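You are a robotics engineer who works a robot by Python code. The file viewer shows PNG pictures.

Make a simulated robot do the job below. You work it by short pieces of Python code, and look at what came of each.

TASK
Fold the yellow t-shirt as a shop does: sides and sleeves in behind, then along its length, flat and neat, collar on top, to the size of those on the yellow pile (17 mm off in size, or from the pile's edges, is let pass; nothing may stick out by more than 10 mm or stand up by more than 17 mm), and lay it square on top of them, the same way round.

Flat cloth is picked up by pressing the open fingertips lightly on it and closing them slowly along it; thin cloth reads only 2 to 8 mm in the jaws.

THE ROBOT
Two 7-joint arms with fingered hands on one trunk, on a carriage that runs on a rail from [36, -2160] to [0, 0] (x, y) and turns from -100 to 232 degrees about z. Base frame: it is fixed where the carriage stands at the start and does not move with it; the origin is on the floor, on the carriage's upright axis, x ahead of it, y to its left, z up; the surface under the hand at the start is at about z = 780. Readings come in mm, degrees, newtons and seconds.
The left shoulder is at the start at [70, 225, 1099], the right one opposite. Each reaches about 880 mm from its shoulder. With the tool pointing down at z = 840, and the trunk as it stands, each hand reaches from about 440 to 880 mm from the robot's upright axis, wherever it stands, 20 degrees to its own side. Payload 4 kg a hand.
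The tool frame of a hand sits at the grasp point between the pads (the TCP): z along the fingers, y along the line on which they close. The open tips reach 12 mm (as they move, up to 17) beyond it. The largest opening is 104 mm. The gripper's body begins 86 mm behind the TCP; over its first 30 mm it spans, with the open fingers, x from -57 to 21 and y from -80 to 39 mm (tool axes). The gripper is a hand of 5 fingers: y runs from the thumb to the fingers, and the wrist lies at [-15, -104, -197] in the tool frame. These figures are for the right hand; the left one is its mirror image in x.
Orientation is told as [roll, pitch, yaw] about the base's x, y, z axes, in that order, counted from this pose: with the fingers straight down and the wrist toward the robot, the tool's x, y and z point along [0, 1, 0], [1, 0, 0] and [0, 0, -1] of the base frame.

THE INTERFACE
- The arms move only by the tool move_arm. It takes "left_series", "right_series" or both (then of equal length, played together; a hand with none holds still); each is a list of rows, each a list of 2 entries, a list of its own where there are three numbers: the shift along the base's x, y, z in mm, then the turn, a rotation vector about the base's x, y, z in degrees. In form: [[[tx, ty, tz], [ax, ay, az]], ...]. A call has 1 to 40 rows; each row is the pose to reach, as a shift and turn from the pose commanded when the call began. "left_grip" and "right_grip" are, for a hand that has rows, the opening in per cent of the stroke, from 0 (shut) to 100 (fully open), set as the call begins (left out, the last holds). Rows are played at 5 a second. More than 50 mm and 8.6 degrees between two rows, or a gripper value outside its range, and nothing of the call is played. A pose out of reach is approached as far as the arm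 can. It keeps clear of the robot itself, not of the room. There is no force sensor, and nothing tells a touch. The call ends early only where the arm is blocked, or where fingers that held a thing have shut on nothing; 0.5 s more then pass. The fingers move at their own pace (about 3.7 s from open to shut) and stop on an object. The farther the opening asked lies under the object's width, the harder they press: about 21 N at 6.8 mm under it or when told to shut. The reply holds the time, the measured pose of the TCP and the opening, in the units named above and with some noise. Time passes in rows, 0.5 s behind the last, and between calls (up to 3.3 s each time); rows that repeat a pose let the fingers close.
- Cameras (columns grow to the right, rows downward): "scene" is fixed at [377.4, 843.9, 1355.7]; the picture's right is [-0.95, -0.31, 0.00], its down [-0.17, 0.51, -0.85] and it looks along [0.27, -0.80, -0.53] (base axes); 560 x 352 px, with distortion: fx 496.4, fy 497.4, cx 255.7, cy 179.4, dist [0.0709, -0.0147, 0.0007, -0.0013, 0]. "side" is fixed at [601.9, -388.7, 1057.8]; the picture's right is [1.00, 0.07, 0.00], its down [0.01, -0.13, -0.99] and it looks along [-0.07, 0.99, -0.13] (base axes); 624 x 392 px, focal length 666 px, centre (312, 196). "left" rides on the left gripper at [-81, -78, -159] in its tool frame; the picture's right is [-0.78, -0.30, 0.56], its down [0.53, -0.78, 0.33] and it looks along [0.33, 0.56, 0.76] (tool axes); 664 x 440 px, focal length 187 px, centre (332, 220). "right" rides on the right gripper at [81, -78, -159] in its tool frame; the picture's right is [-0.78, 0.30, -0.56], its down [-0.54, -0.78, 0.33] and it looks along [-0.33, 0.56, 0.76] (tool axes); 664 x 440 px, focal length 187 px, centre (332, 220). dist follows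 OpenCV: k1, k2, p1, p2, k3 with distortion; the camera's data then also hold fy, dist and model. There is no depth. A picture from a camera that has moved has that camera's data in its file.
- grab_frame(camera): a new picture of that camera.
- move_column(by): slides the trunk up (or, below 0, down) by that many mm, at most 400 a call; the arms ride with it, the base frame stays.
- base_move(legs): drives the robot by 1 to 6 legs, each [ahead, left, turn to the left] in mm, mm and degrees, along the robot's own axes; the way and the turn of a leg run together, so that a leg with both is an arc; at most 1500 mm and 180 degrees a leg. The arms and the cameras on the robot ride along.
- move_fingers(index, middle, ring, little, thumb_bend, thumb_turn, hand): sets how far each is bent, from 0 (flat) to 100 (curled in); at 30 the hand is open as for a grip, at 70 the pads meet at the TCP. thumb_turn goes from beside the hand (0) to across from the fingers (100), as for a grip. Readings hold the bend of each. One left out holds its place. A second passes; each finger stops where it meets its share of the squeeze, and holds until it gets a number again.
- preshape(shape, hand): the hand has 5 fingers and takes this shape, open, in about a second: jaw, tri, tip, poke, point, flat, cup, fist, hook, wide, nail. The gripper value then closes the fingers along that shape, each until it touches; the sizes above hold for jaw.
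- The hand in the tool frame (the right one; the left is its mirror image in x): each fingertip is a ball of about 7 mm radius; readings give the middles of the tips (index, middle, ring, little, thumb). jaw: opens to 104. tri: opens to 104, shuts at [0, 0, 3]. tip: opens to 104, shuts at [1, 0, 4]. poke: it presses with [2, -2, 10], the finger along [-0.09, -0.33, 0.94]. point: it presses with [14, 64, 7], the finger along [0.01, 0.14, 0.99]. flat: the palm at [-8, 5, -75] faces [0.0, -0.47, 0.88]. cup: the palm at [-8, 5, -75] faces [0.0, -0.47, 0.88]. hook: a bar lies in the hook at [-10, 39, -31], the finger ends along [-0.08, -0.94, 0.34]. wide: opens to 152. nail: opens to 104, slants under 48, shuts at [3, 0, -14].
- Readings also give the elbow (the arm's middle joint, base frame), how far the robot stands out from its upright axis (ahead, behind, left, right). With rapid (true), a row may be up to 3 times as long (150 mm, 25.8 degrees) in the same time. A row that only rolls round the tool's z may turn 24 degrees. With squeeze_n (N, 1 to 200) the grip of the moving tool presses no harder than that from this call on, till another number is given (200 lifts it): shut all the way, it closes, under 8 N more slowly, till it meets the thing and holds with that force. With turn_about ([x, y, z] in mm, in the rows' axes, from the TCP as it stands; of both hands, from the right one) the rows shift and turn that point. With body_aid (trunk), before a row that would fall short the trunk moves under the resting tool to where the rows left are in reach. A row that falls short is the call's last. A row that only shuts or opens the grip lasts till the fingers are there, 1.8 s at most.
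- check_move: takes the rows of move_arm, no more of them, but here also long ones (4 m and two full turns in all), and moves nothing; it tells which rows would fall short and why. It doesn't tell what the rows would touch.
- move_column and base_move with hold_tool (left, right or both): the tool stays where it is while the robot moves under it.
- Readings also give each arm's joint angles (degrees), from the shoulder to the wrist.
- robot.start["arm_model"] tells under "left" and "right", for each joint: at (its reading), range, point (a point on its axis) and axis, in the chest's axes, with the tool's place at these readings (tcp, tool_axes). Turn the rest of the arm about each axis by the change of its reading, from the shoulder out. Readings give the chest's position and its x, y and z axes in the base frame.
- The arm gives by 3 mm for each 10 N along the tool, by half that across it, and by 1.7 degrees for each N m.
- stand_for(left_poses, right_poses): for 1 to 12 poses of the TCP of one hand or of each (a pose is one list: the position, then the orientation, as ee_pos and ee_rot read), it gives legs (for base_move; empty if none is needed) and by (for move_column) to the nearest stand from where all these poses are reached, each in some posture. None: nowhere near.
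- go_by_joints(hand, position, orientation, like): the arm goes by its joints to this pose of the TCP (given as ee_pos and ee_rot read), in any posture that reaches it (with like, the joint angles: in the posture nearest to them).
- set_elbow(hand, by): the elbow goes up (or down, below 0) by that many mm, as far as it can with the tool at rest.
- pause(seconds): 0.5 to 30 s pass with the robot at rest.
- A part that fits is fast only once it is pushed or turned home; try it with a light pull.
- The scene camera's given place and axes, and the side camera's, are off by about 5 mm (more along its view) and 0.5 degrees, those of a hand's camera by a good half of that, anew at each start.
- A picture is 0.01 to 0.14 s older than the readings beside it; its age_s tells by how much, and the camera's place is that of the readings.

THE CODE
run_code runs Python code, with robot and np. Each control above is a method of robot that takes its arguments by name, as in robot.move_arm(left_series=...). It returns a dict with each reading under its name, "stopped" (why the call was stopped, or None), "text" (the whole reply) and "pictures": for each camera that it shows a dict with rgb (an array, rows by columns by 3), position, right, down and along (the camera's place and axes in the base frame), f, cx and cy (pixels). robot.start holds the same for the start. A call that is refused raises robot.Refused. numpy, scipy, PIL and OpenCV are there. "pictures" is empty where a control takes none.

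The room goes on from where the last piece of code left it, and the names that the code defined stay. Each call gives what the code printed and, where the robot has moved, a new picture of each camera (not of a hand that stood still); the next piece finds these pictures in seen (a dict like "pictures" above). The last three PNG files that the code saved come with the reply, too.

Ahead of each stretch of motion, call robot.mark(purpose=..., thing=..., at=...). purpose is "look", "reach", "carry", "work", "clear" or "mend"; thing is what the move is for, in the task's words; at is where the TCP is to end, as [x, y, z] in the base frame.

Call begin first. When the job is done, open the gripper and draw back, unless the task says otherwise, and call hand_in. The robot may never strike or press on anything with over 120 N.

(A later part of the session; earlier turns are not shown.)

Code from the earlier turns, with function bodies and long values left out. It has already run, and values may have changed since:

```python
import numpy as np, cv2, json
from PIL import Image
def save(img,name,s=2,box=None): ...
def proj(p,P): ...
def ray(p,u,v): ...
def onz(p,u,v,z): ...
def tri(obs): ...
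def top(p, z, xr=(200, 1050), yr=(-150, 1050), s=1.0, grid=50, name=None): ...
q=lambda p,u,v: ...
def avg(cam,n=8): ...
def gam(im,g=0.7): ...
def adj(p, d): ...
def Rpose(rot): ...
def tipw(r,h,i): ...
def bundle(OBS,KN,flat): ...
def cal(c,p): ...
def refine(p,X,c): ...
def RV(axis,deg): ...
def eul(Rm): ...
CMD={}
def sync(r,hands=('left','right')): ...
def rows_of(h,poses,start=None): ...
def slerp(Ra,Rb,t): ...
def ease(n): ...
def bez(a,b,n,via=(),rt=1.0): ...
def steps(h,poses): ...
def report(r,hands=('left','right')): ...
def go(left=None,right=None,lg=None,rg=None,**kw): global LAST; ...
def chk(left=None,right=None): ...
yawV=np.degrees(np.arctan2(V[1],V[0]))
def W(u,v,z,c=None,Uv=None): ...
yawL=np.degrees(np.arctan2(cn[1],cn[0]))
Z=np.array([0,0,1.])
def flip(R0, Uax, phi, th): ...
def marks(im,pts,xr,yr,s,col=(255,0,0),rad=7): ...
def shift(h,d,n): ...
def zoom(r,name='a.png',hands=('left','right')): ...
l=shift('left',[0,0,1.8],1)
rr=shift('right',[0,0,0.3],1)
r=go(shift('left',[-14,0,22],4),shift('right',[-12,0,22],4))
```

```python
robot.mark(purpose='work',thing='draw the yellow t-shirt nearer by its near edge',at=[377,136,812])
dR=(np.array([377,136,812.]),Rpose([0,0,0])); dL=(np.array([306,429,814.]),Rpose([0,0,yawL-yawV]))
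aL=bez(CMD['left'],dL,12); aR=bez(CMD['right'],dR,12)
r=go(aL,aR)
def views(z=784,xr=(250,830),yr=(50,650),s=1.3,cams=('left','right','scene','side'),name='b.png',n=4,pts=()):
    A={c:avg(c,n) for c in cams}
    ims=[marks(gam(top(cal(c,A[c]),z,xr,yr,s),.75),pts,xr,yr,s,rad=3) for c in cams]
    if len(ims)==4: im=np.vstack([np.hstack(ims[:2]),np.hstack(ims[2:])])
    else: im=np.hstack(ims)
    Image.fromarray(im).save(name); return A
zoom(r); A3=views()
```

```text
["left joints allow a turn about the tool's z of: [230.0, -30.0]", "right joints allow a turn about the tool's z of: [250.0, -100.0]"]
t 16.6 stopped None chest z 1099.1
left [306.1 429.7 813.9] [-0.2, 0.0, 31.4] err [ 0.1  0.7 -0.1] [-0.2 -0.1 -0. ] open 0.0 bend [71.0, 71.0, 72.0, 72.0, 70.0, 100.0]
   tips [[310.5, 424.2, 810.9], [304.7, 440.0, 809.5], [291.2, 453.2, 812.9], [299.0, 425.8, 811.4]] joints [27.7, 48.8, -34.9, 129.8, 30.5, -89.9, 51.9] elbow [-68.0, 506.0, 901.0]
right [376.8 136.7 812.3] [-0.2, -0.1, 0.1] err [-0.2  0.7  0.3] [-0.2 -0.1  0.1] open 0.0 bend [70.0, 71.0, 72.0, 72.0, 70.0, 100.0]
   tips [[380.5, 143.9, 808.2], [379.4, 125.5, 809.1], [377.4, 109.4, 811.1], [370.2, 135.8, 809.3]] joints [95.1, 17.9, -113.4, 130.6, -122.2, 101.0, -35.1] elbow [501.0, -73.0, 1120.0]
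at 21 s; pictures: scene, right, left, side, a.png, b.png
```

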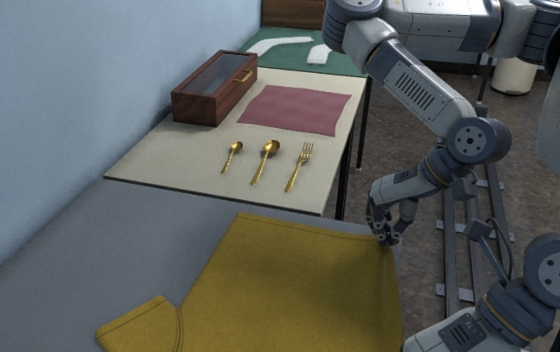

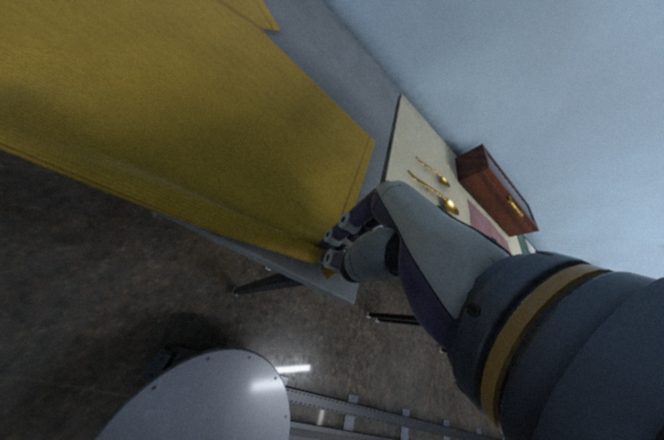

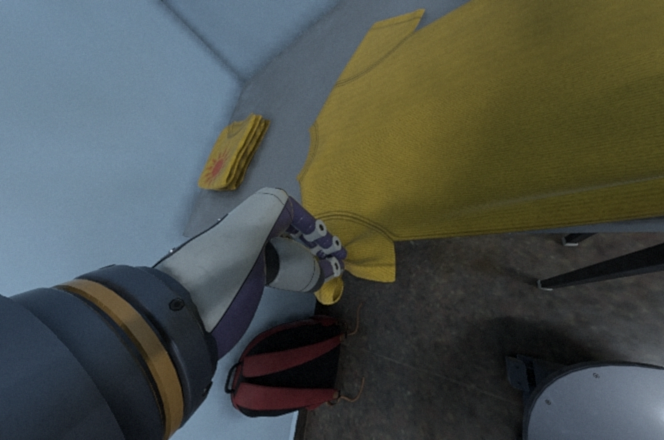

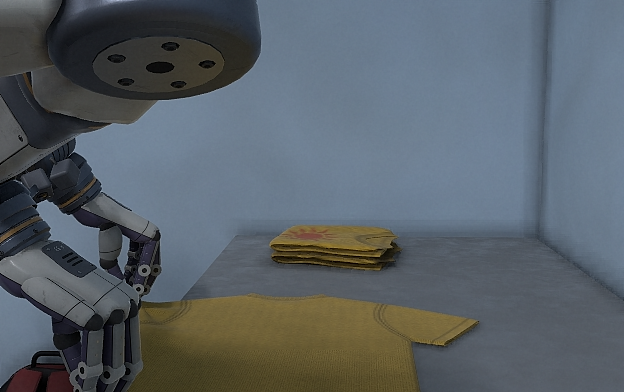

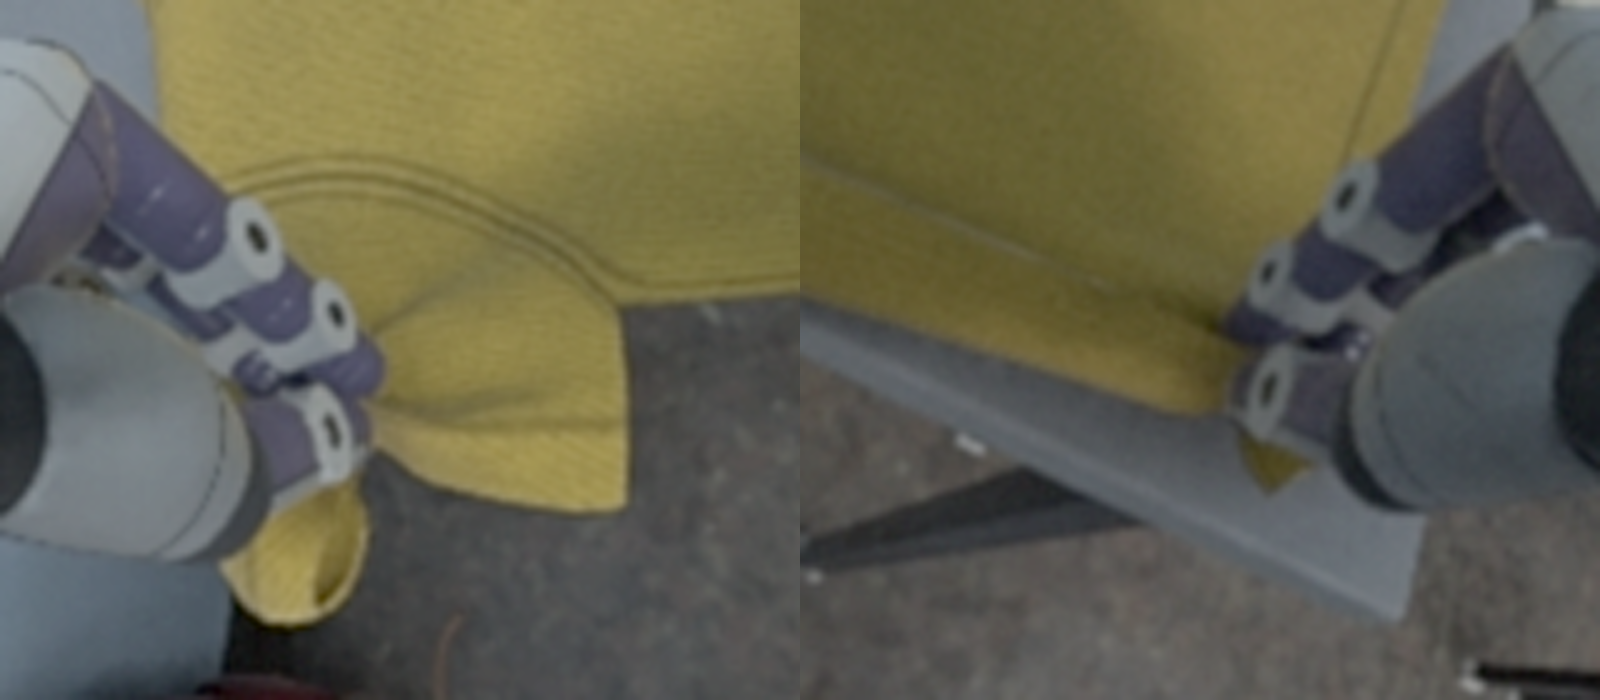

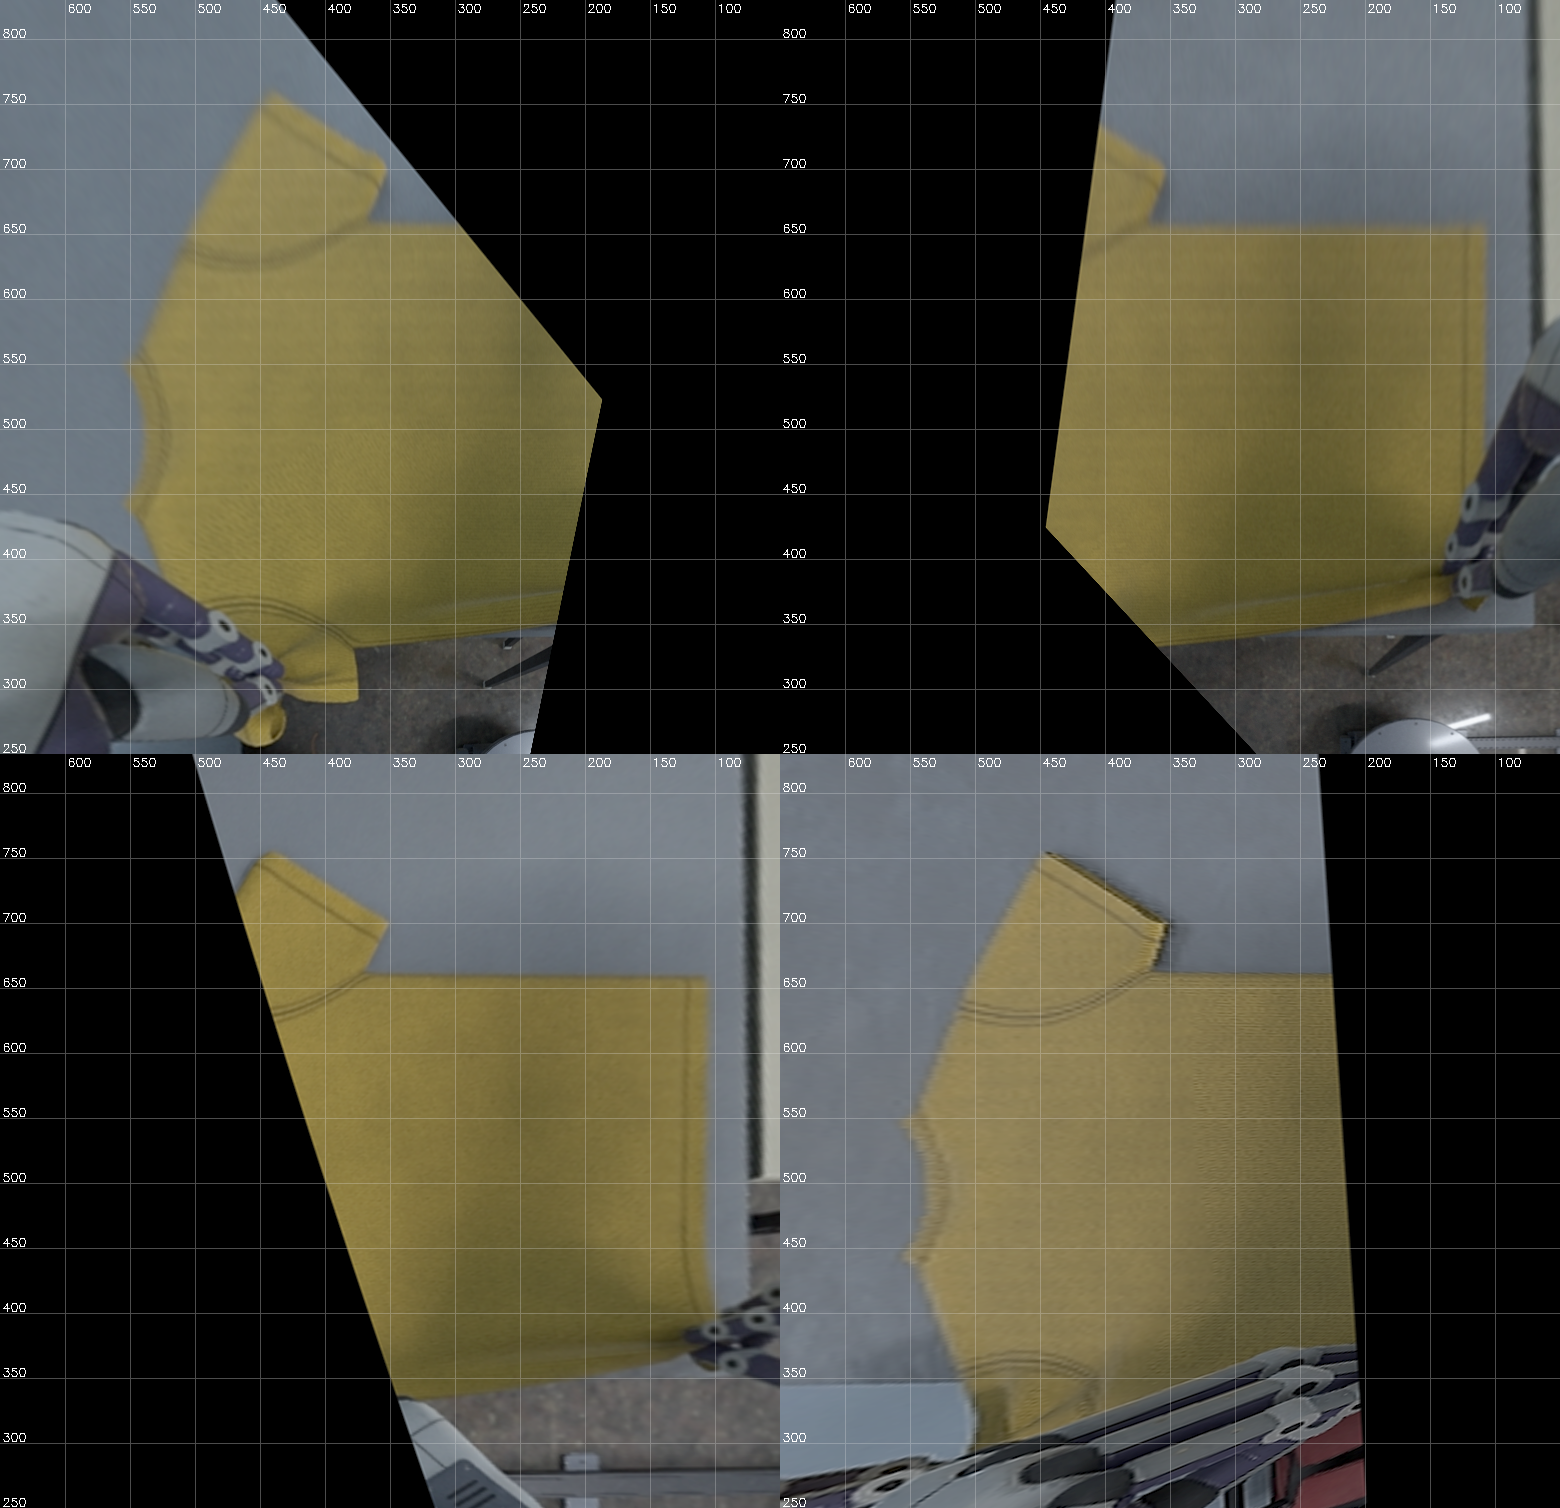

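```python
Uy=np.array([0,1.,0])
def arc(start,end,h,n,th,Uax=Uy,sg=1,Rend=None):
    p0,R0=start; out=[]
    for t in ease(n):
        ph=np.pi*t; s=(1-np.cos(ph))/2
        p=p0*(1-s)+np.array(end,float)*s+Z*h*np.sin(ph)
        out.append((p,flip(R0,Uax,sg*180*t,sg*th*t)))
    return out
fR=arc(CMD['right'],[424,135,811],17,18,60); fL=arc(CMD['left'],[495,429,812],66,18,60)
print(steps('right',fR),steps('left',fL),eul(fL[-1][1]))
c=robot.check_move(left_series=rows_of('left',fL),right_series=rows_of('right',fR)); print(c['text'])
if 'every row is in reach' in c['text']:
    robot.mark(purpose='work',thing='fold the near side and sleeve of the yellow t-shirt in',at=[495,429,812])
    r=go(fL,fR); zoom(r); A4=views()
```

```text
(np.float64(5.1), np.float64(4.2)) (np.float64(20.5), np.float64(6.9)) [ 6.36110936e-15  6.00000000e+01 -3.14330109e+01]
left hand would fall short: row 17, 18 (row 17: joint 4 at its end (1 is at the shoulder); short by 4.0 mm and 2.0 degrees; no clear posture reaches the last pose from here; it does with the tool turned by [13.0, -8.0, -26.0] degrees about the base axes; with body_aid the robot looks for a place from which the rows are in reach)
left fingertips at the last pose, as now bent (base frame): [[489.0, 425.0, 809.0], [498.0, 439.0, 806.0], [508.0, 453.0, 811.0], [526.0, 459.0, 816.0], [490.0, 433.0, 817.0]]
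right fingertips at the last pose, as now bent (base frame): [[421.0, 142.0, 805.0], [423.0, 124.0, 807.0], [423.0, 108.0, 811.0], [435.0, 92.0, 816.0], [418.0, 135.0, 816.0]]
at 24 s; pictures: scene, side
```

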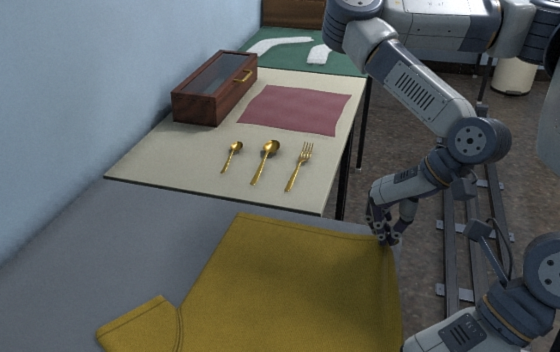

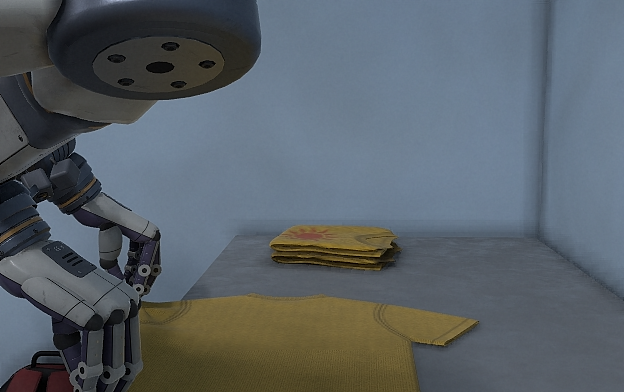

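```python
fL=arc(CMD['left'],[494,429,810],67,18,48)
c=robot.check_move(left_series=rows_of('left',fL),right_series=rows_of('right',fR)); print(c['text'])
if 'every row is in reach' in c['text']:
    robot.mark(purpose='work',thing='fold the near side and sleeve of the yellow t-shirt in',at=[494,429,810])
    r=go(fL,fR); zoom(r); A4=views()
```

```text
every row is in reach
left fingertips at the last pose, as now bent (base frame): [[488.0, 424.0, 806.0], [498.0, 438.0, 804.0], [507.0, 453.0, 809.0], [524.0, 460.0, 816.0], [488.0, 434.0, 814.0]]
right fingertips at the last pose, as now bent (base frame): [[422.0, 142.0, 806.0], [423.0, 124.0, 807.0], [423.0, 108.0, 811.0], [435.0, 92.0, 816.0], [418.0, 135.0, 816.0]]
["left joints allow a turn about the tool's z of: [0.0, -110.0]", "right joints allow a turn about the tool's z of: [90.0, -70.0]"]
t 32.1 stopped None chest z 1098.5
left [493.4 429.2 810.5] [0.1, 47.9, -31.1] err [-0.6  0.2  0.5] [ 0.  -0.1  0.3] open 0.0 bend [70.0, 70.0, 72.0, 72.0, 71.0, 100.0]
   tips [[488.4, 424.1, 807.8], [497.9, 439.4, 802.2], [506.6, 452.8, 809.9], [489.5, 432.2, 813.7]] joints [77.6, 0.3, -70.4, 31.6, 61.2, -98.5, -32.1] elbow [247.0, 381.0, 1032.0]
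right [423.7 135.8 811.1] [0.4, 59.9, 0.3] err [-0.3  0.8  0.1] [ 0.2 -0.1 -0. ] open 0.0 bend [69.0, 71.0, 72.0, 72.0, 70.0, 100.0]
   tips [[421.8, 143.2, 805.6], [422.2, 124.6, 807.2], [422.9, 108.5, 809.8], [417.8, 134.9, 815.3]] joints [83.1, 38.4, -97.2, 95.4, -73.3, 80.7, -96.4] elbow [510.0, -193.0, 1063.0]
at 35 s; pictures: scene, right, left, side, a.png, b.png
```

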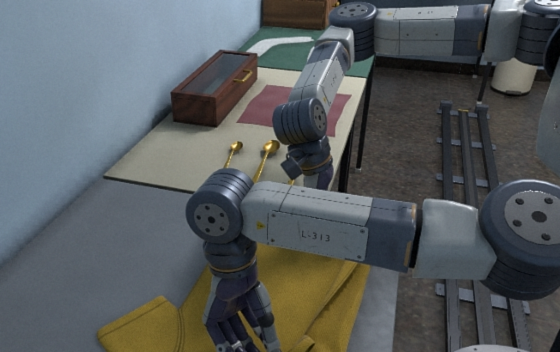

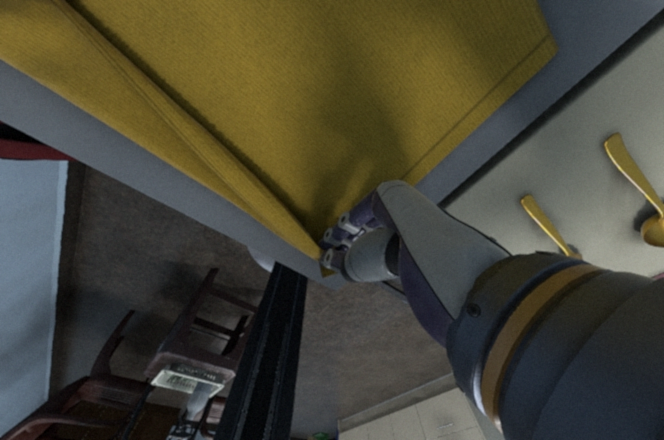

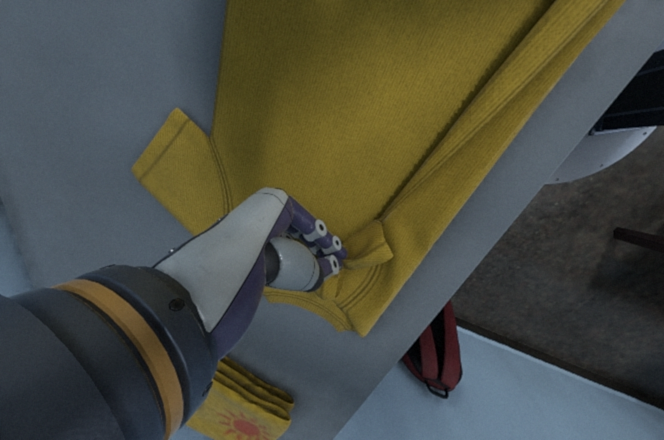

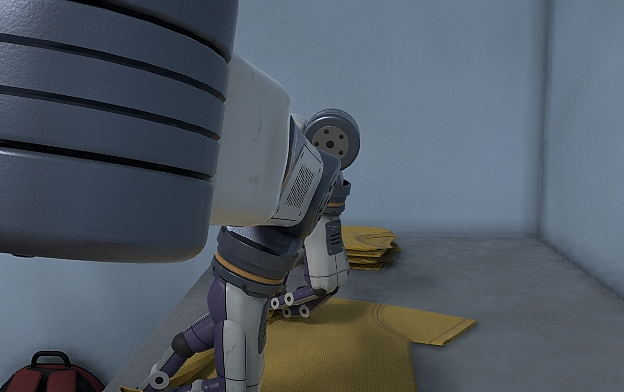

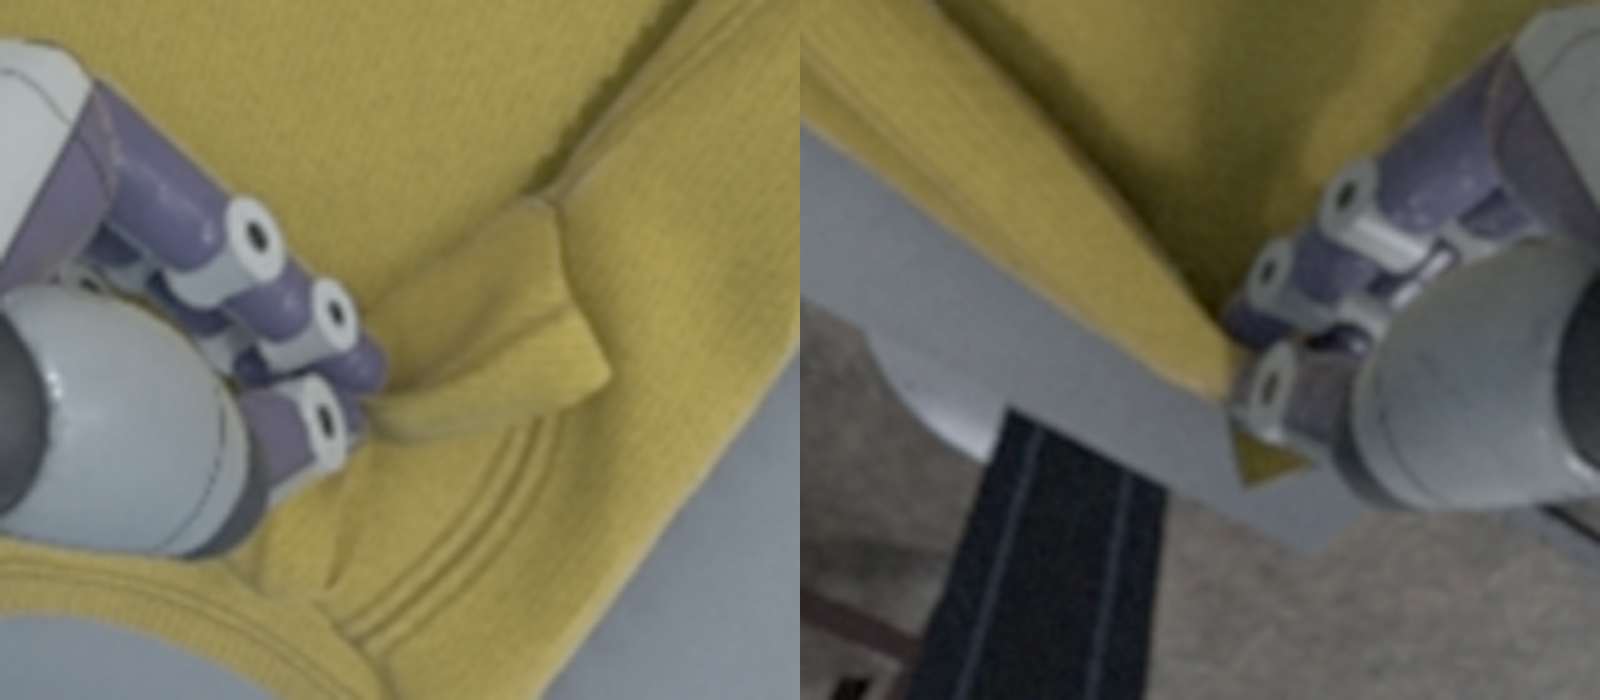

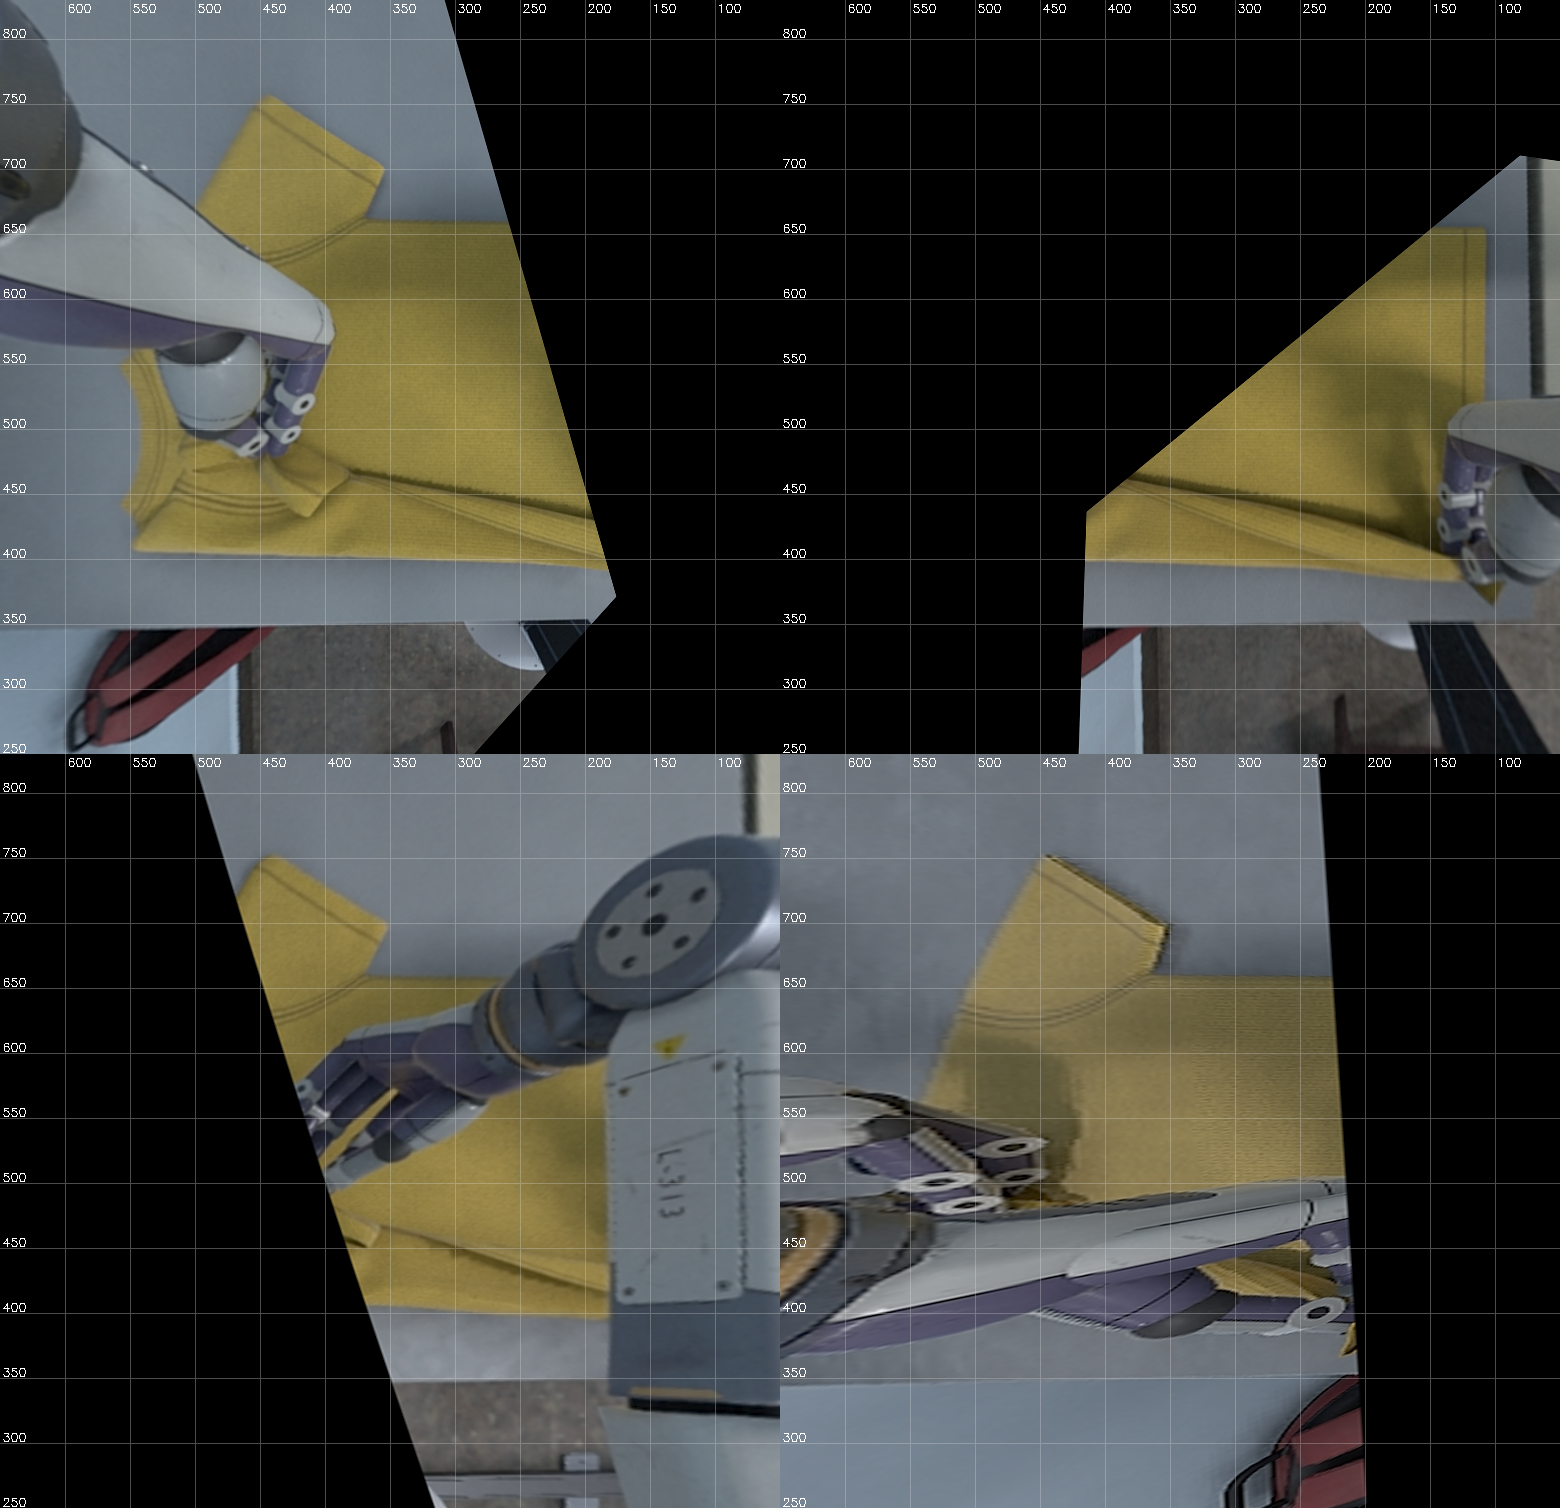

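```python
robot.mark(purpose='work',thing='fold the near side and sleeve of the yellow t-shirt in',at=[437,135,820])
aR=bez(CMD['right'],(np.array([437,135,820.]),Rpose([0,78,0])),5)
aL=bez(CMD['left'],(CMD['left'][0]+[1,0,0],CMD['left'][1]),5)
r=go(aL,aR)
zoom(r,'a.png')
robot.mark(purpose='clear',thing='near side of the yellow t-shirt',at=[490,135,860])
pl,Rl=CMD['left']; pr,Rr=CMD['right']
aL=[(pl+[0,0,1.5*i],Rl) for i in (1,2,3)]; aR=[(pr+[0,0,2*i],Rr) for i in (1,2,3)]
aL+=bez(aL[-1],(np.array([550,420,870.]),Rpose([0,20,-31])),7,via=[[530,420,825]])
aR+=bez(aR[-1],(np.array([500,135,875.]),Rpose([0,45,0])),7,via=[[480,135,835]])
print(steps('left',aL),steps('right',aR))
c=robot.check_move(left_series=rows_of('left',aL),right_series=rows_of('right',aR)); print(c['text'])
if 'every row is in reach' in c['text']:
    r=go(aL,aR,lg=25,rg=25); A5=views()
```

```text
["left joints allow a turn about the tool's z of: [0.0, -110.0]", "right joints allow a turn about the tool's z of: [60.0, -70.0]"]
t 36.2 stopped None chest z 1098.5
left [494.6 429.4 810.3] [0.2, 47.9, -31.1] err [-0.4  0.4  0.3] [ 0.1 -0.2  0.2] open 0.0 bend [71.0, 69.0, 72.0, 72.0, 72.0, 100.0]
   tips [[489.6, 424.3, 807.6], [500.0, 439.0, 802.1], [507.9, 452.9, 809.7], [491.8, 433.5, 812.8]] joints [77.7, 0.0, -70.5, 30.9, 61.1, -98.3, -32.4] elbow [248.0, 379.0, 1033.0]
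right [436.5 135.5 820.5] [0.4, 77.9, 0.5] err [-0.5  0.5  0.5] [ 0.1 -0.1  0.1] open 0.0 bend [69.0, 71.0, 72.0, 72.0, 70.0, 100.0]
   tips [[433.0, 142.9, 815.9], [433.3, 124.7, 815.4], [435.4, 108.2, 819.6], [432.9, 134.0, 824.7]] joints [77.6, 35.1, -93.5, 79.0, -58.9, 90.4, -109.6] elbow [507.0, -175.0, 1035.1]
(np.float64(14.2), np.float64(5.0)) (np.float64(14.2), np.float64(5.9))
every row is in reach
left fingertips at the last pose, as now bent (base frame): [[546.0, 414.0, 866.0], [558.0, 428.0, 862.0], [563.0, 444.0, 869.0], [576.0, 453.0, 880.0], [546.0, 425.0, 870.0]]
right fingertips at the last pose, as now bent (base frame): [[499.0, 142.0, 869.0], [500.0, 124.0, 869.0], [499.0, 108.0, 874.0], [509.0, 92.0, 883.0], [493.0, 134.0, 877.0]]
["left joints allow a turn about the tool's z of: [20.0, -130.0]", "right joints allow a turn about the tool's z of: [80.0, -70.0]"]
t 40.3 stopped None chest z 1099.1
left [549.4 420.1 870.1] [-0.1, 20.2, -31.1] err [-0.6  0.1  0.1] [ 0.   0.2 -0.1] open 25.0 bend [60.0, 60.0, 61.0, 60.0, 61.0, 100.0]
   tips [[561.8, 406.2, 859.2], [570.4, 419.5, 859.6], [579.7, 434.0, 862.8], [531.3, 430.7, 876.0]] joints [77.8, 10.3, -59.3, 46.6, 69.8, -86.8, -30.1] elbow [215.0, 433.0, 1038.0]
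right [500.2 135.9 875.2] [0.0, 44.8, 0.1] err [0.2 0.9 0.2] [ 0.  -0.2  0.1] open 28.6 bend [60.0, 60.0, 60.0, 60.0, 59.0, 100.0]
   tips [[511.3, 141.6, 858.1], [512.7, 124.9, 857.6], [514.9, 108.5, 860.1], [482.8, 136.2, 888.2]] joints [93.7, 38.8, -97.0, 93.2, -79.6, 86.1, -96.8] elbow [511.0, -194.0, 1115.0]
at 40 s; pictures: scene, right, left, side, a.png, b.png
```

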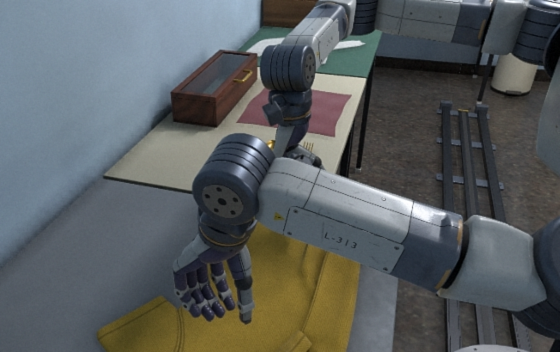

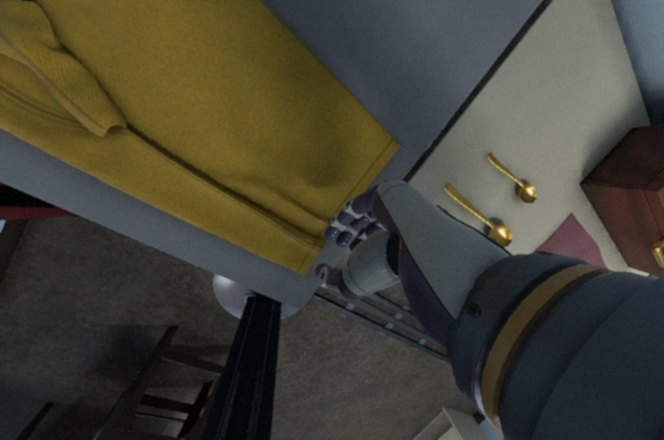

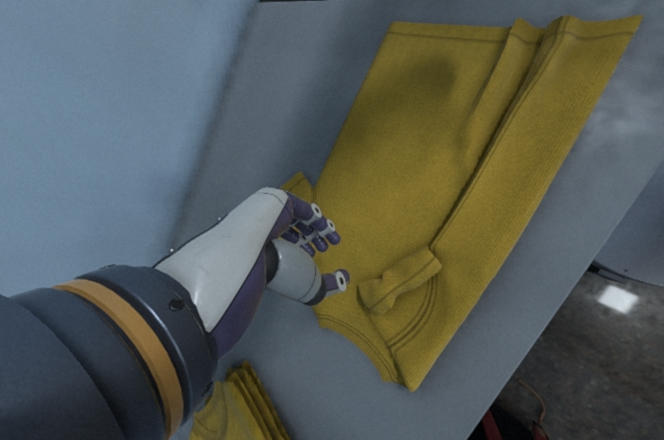

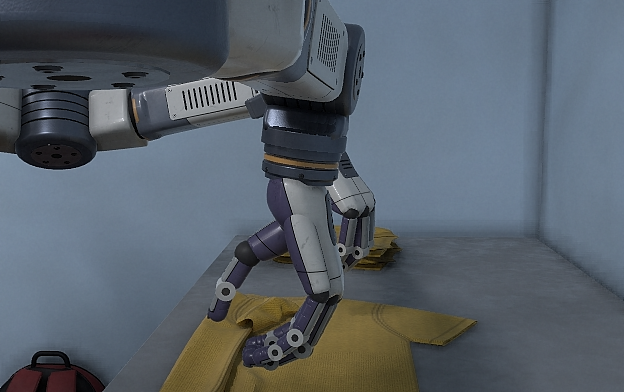

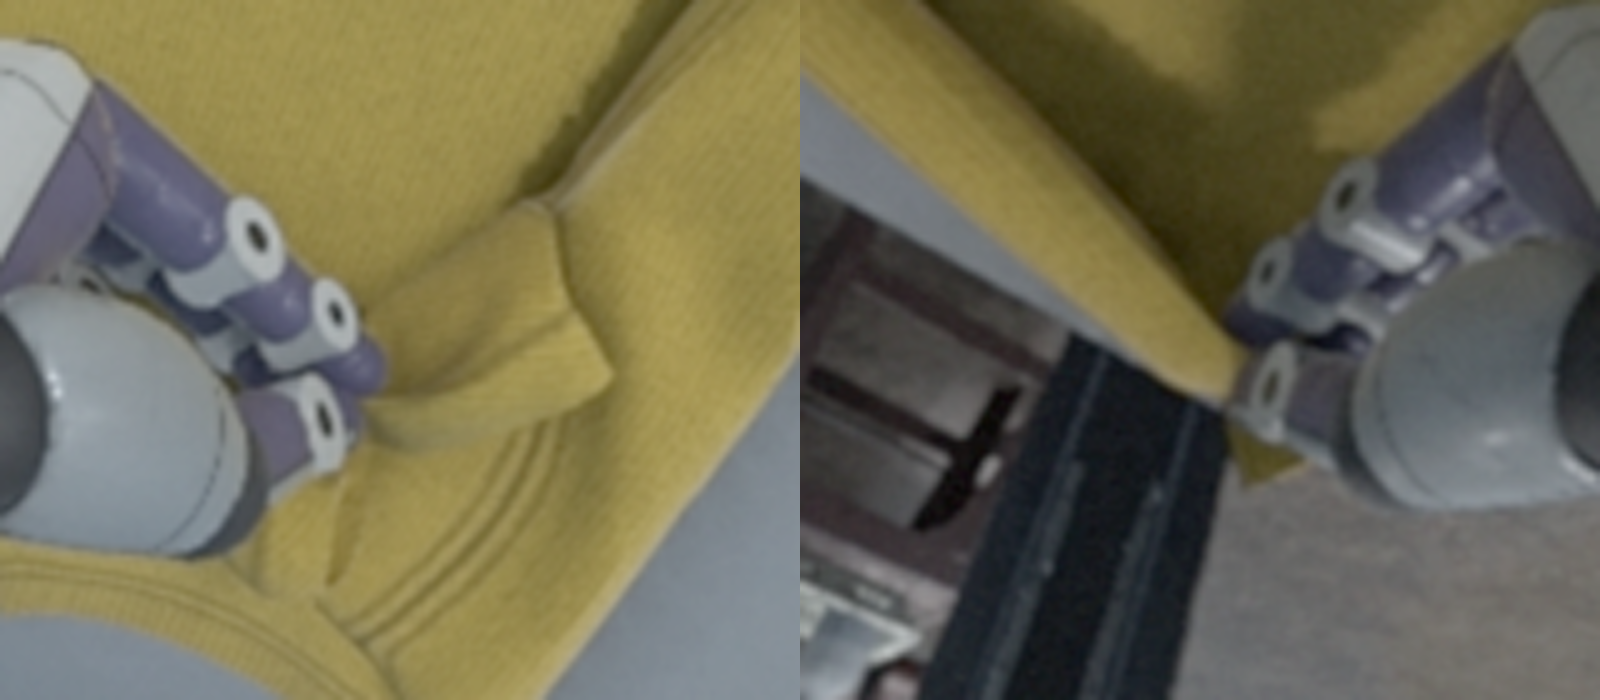

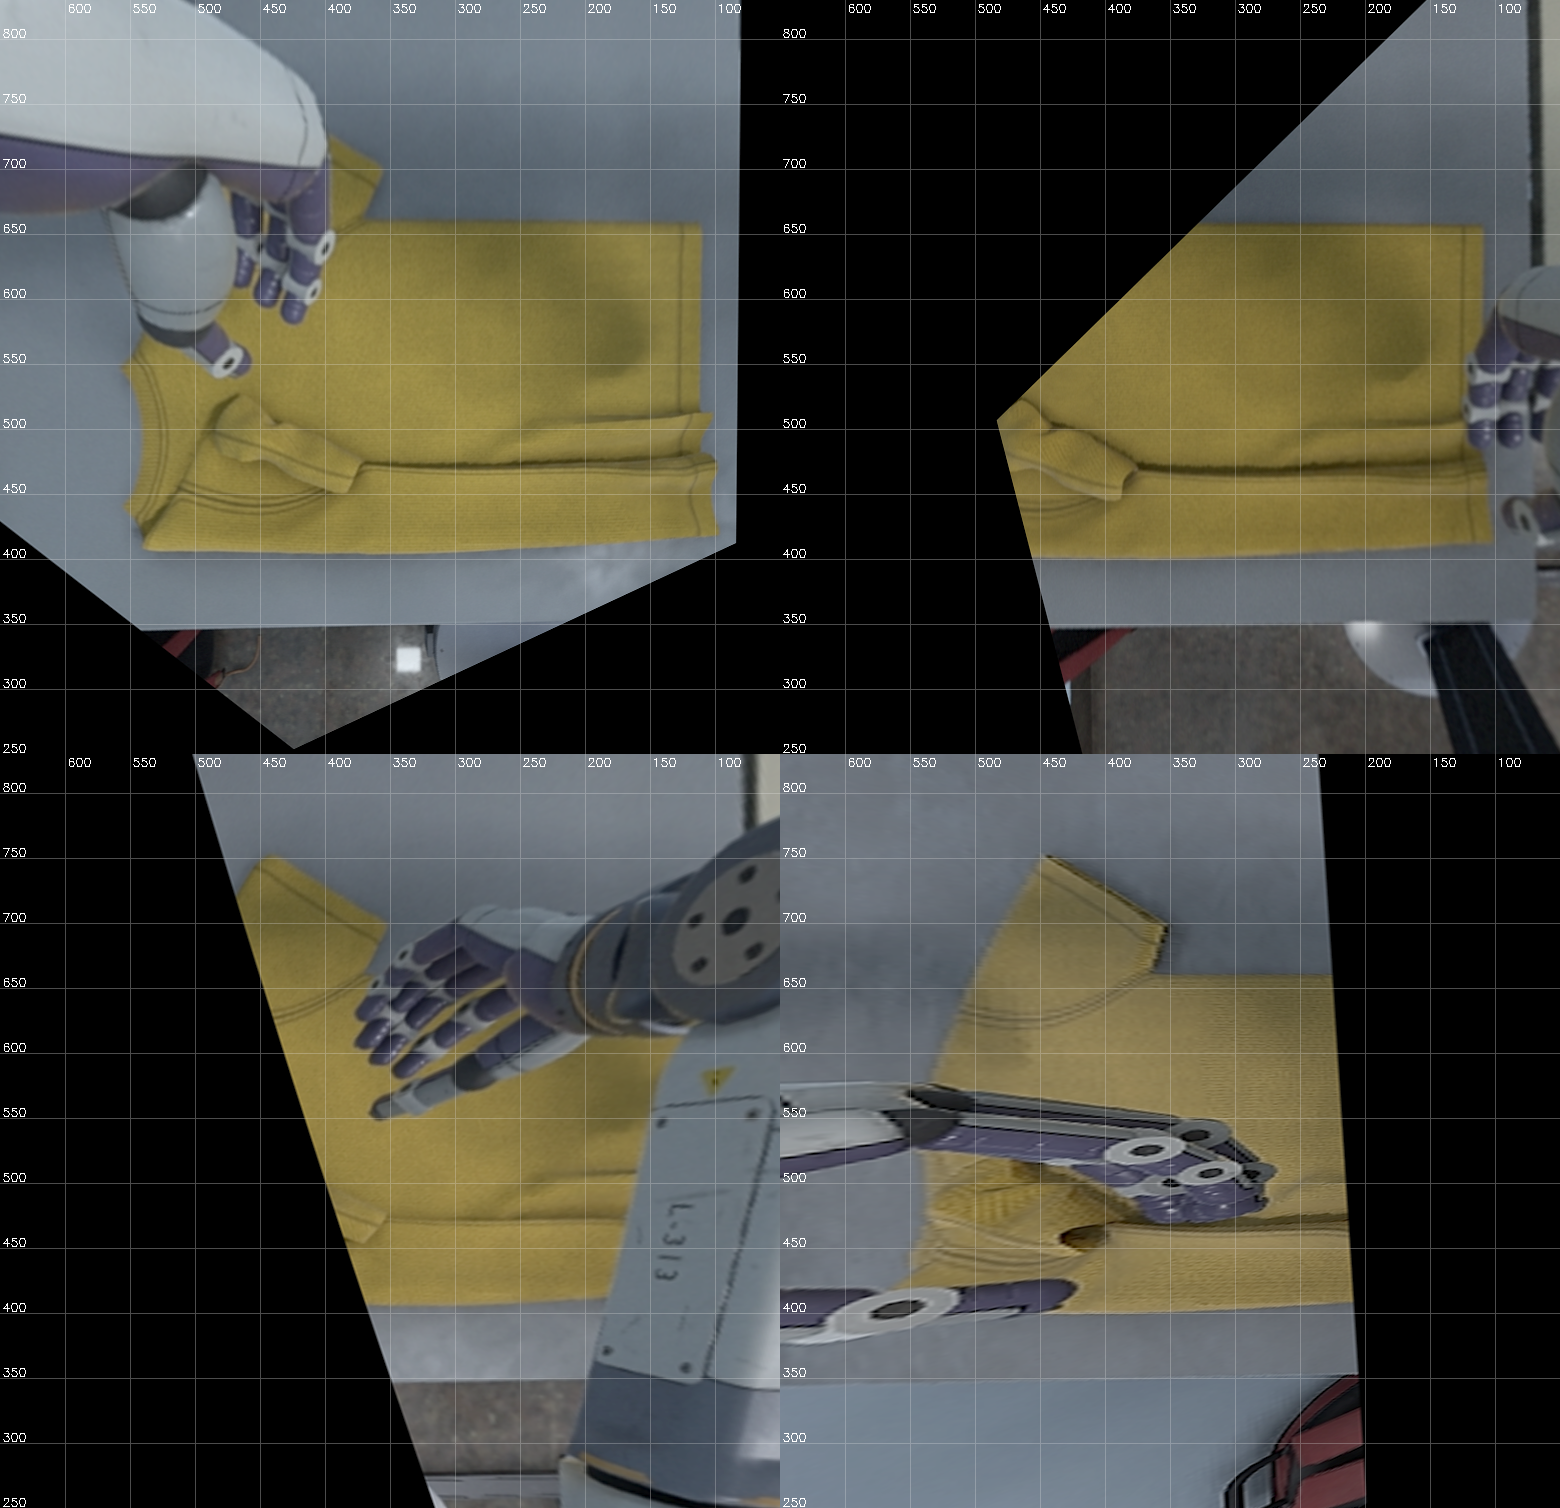

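```python
save(gam(A5['left']['rgb']),'a.png',7,(310,215,490,400))
save(gam(A5['left']['rgb']),'b.png',6,(420,0,664,200))
im1=cv2.resize(gam(A5['right']['rgb'])[0:170,0:200],None,fx=4.5,fy=4.5,interpolation=cv2.INTER_CUBIC)
im2=cv2.resize(gam(A5['side']['rgb'])[282:392,180:320],None,fx=765/110,fy=765/110,interpolation=cv2.INTER_CUBIC)
Image.fromarray(np.hstack([im1,im2[:765]])).save('c.png')
```

```text
at 40 s; pictures: a.png, b.png, c.png
```

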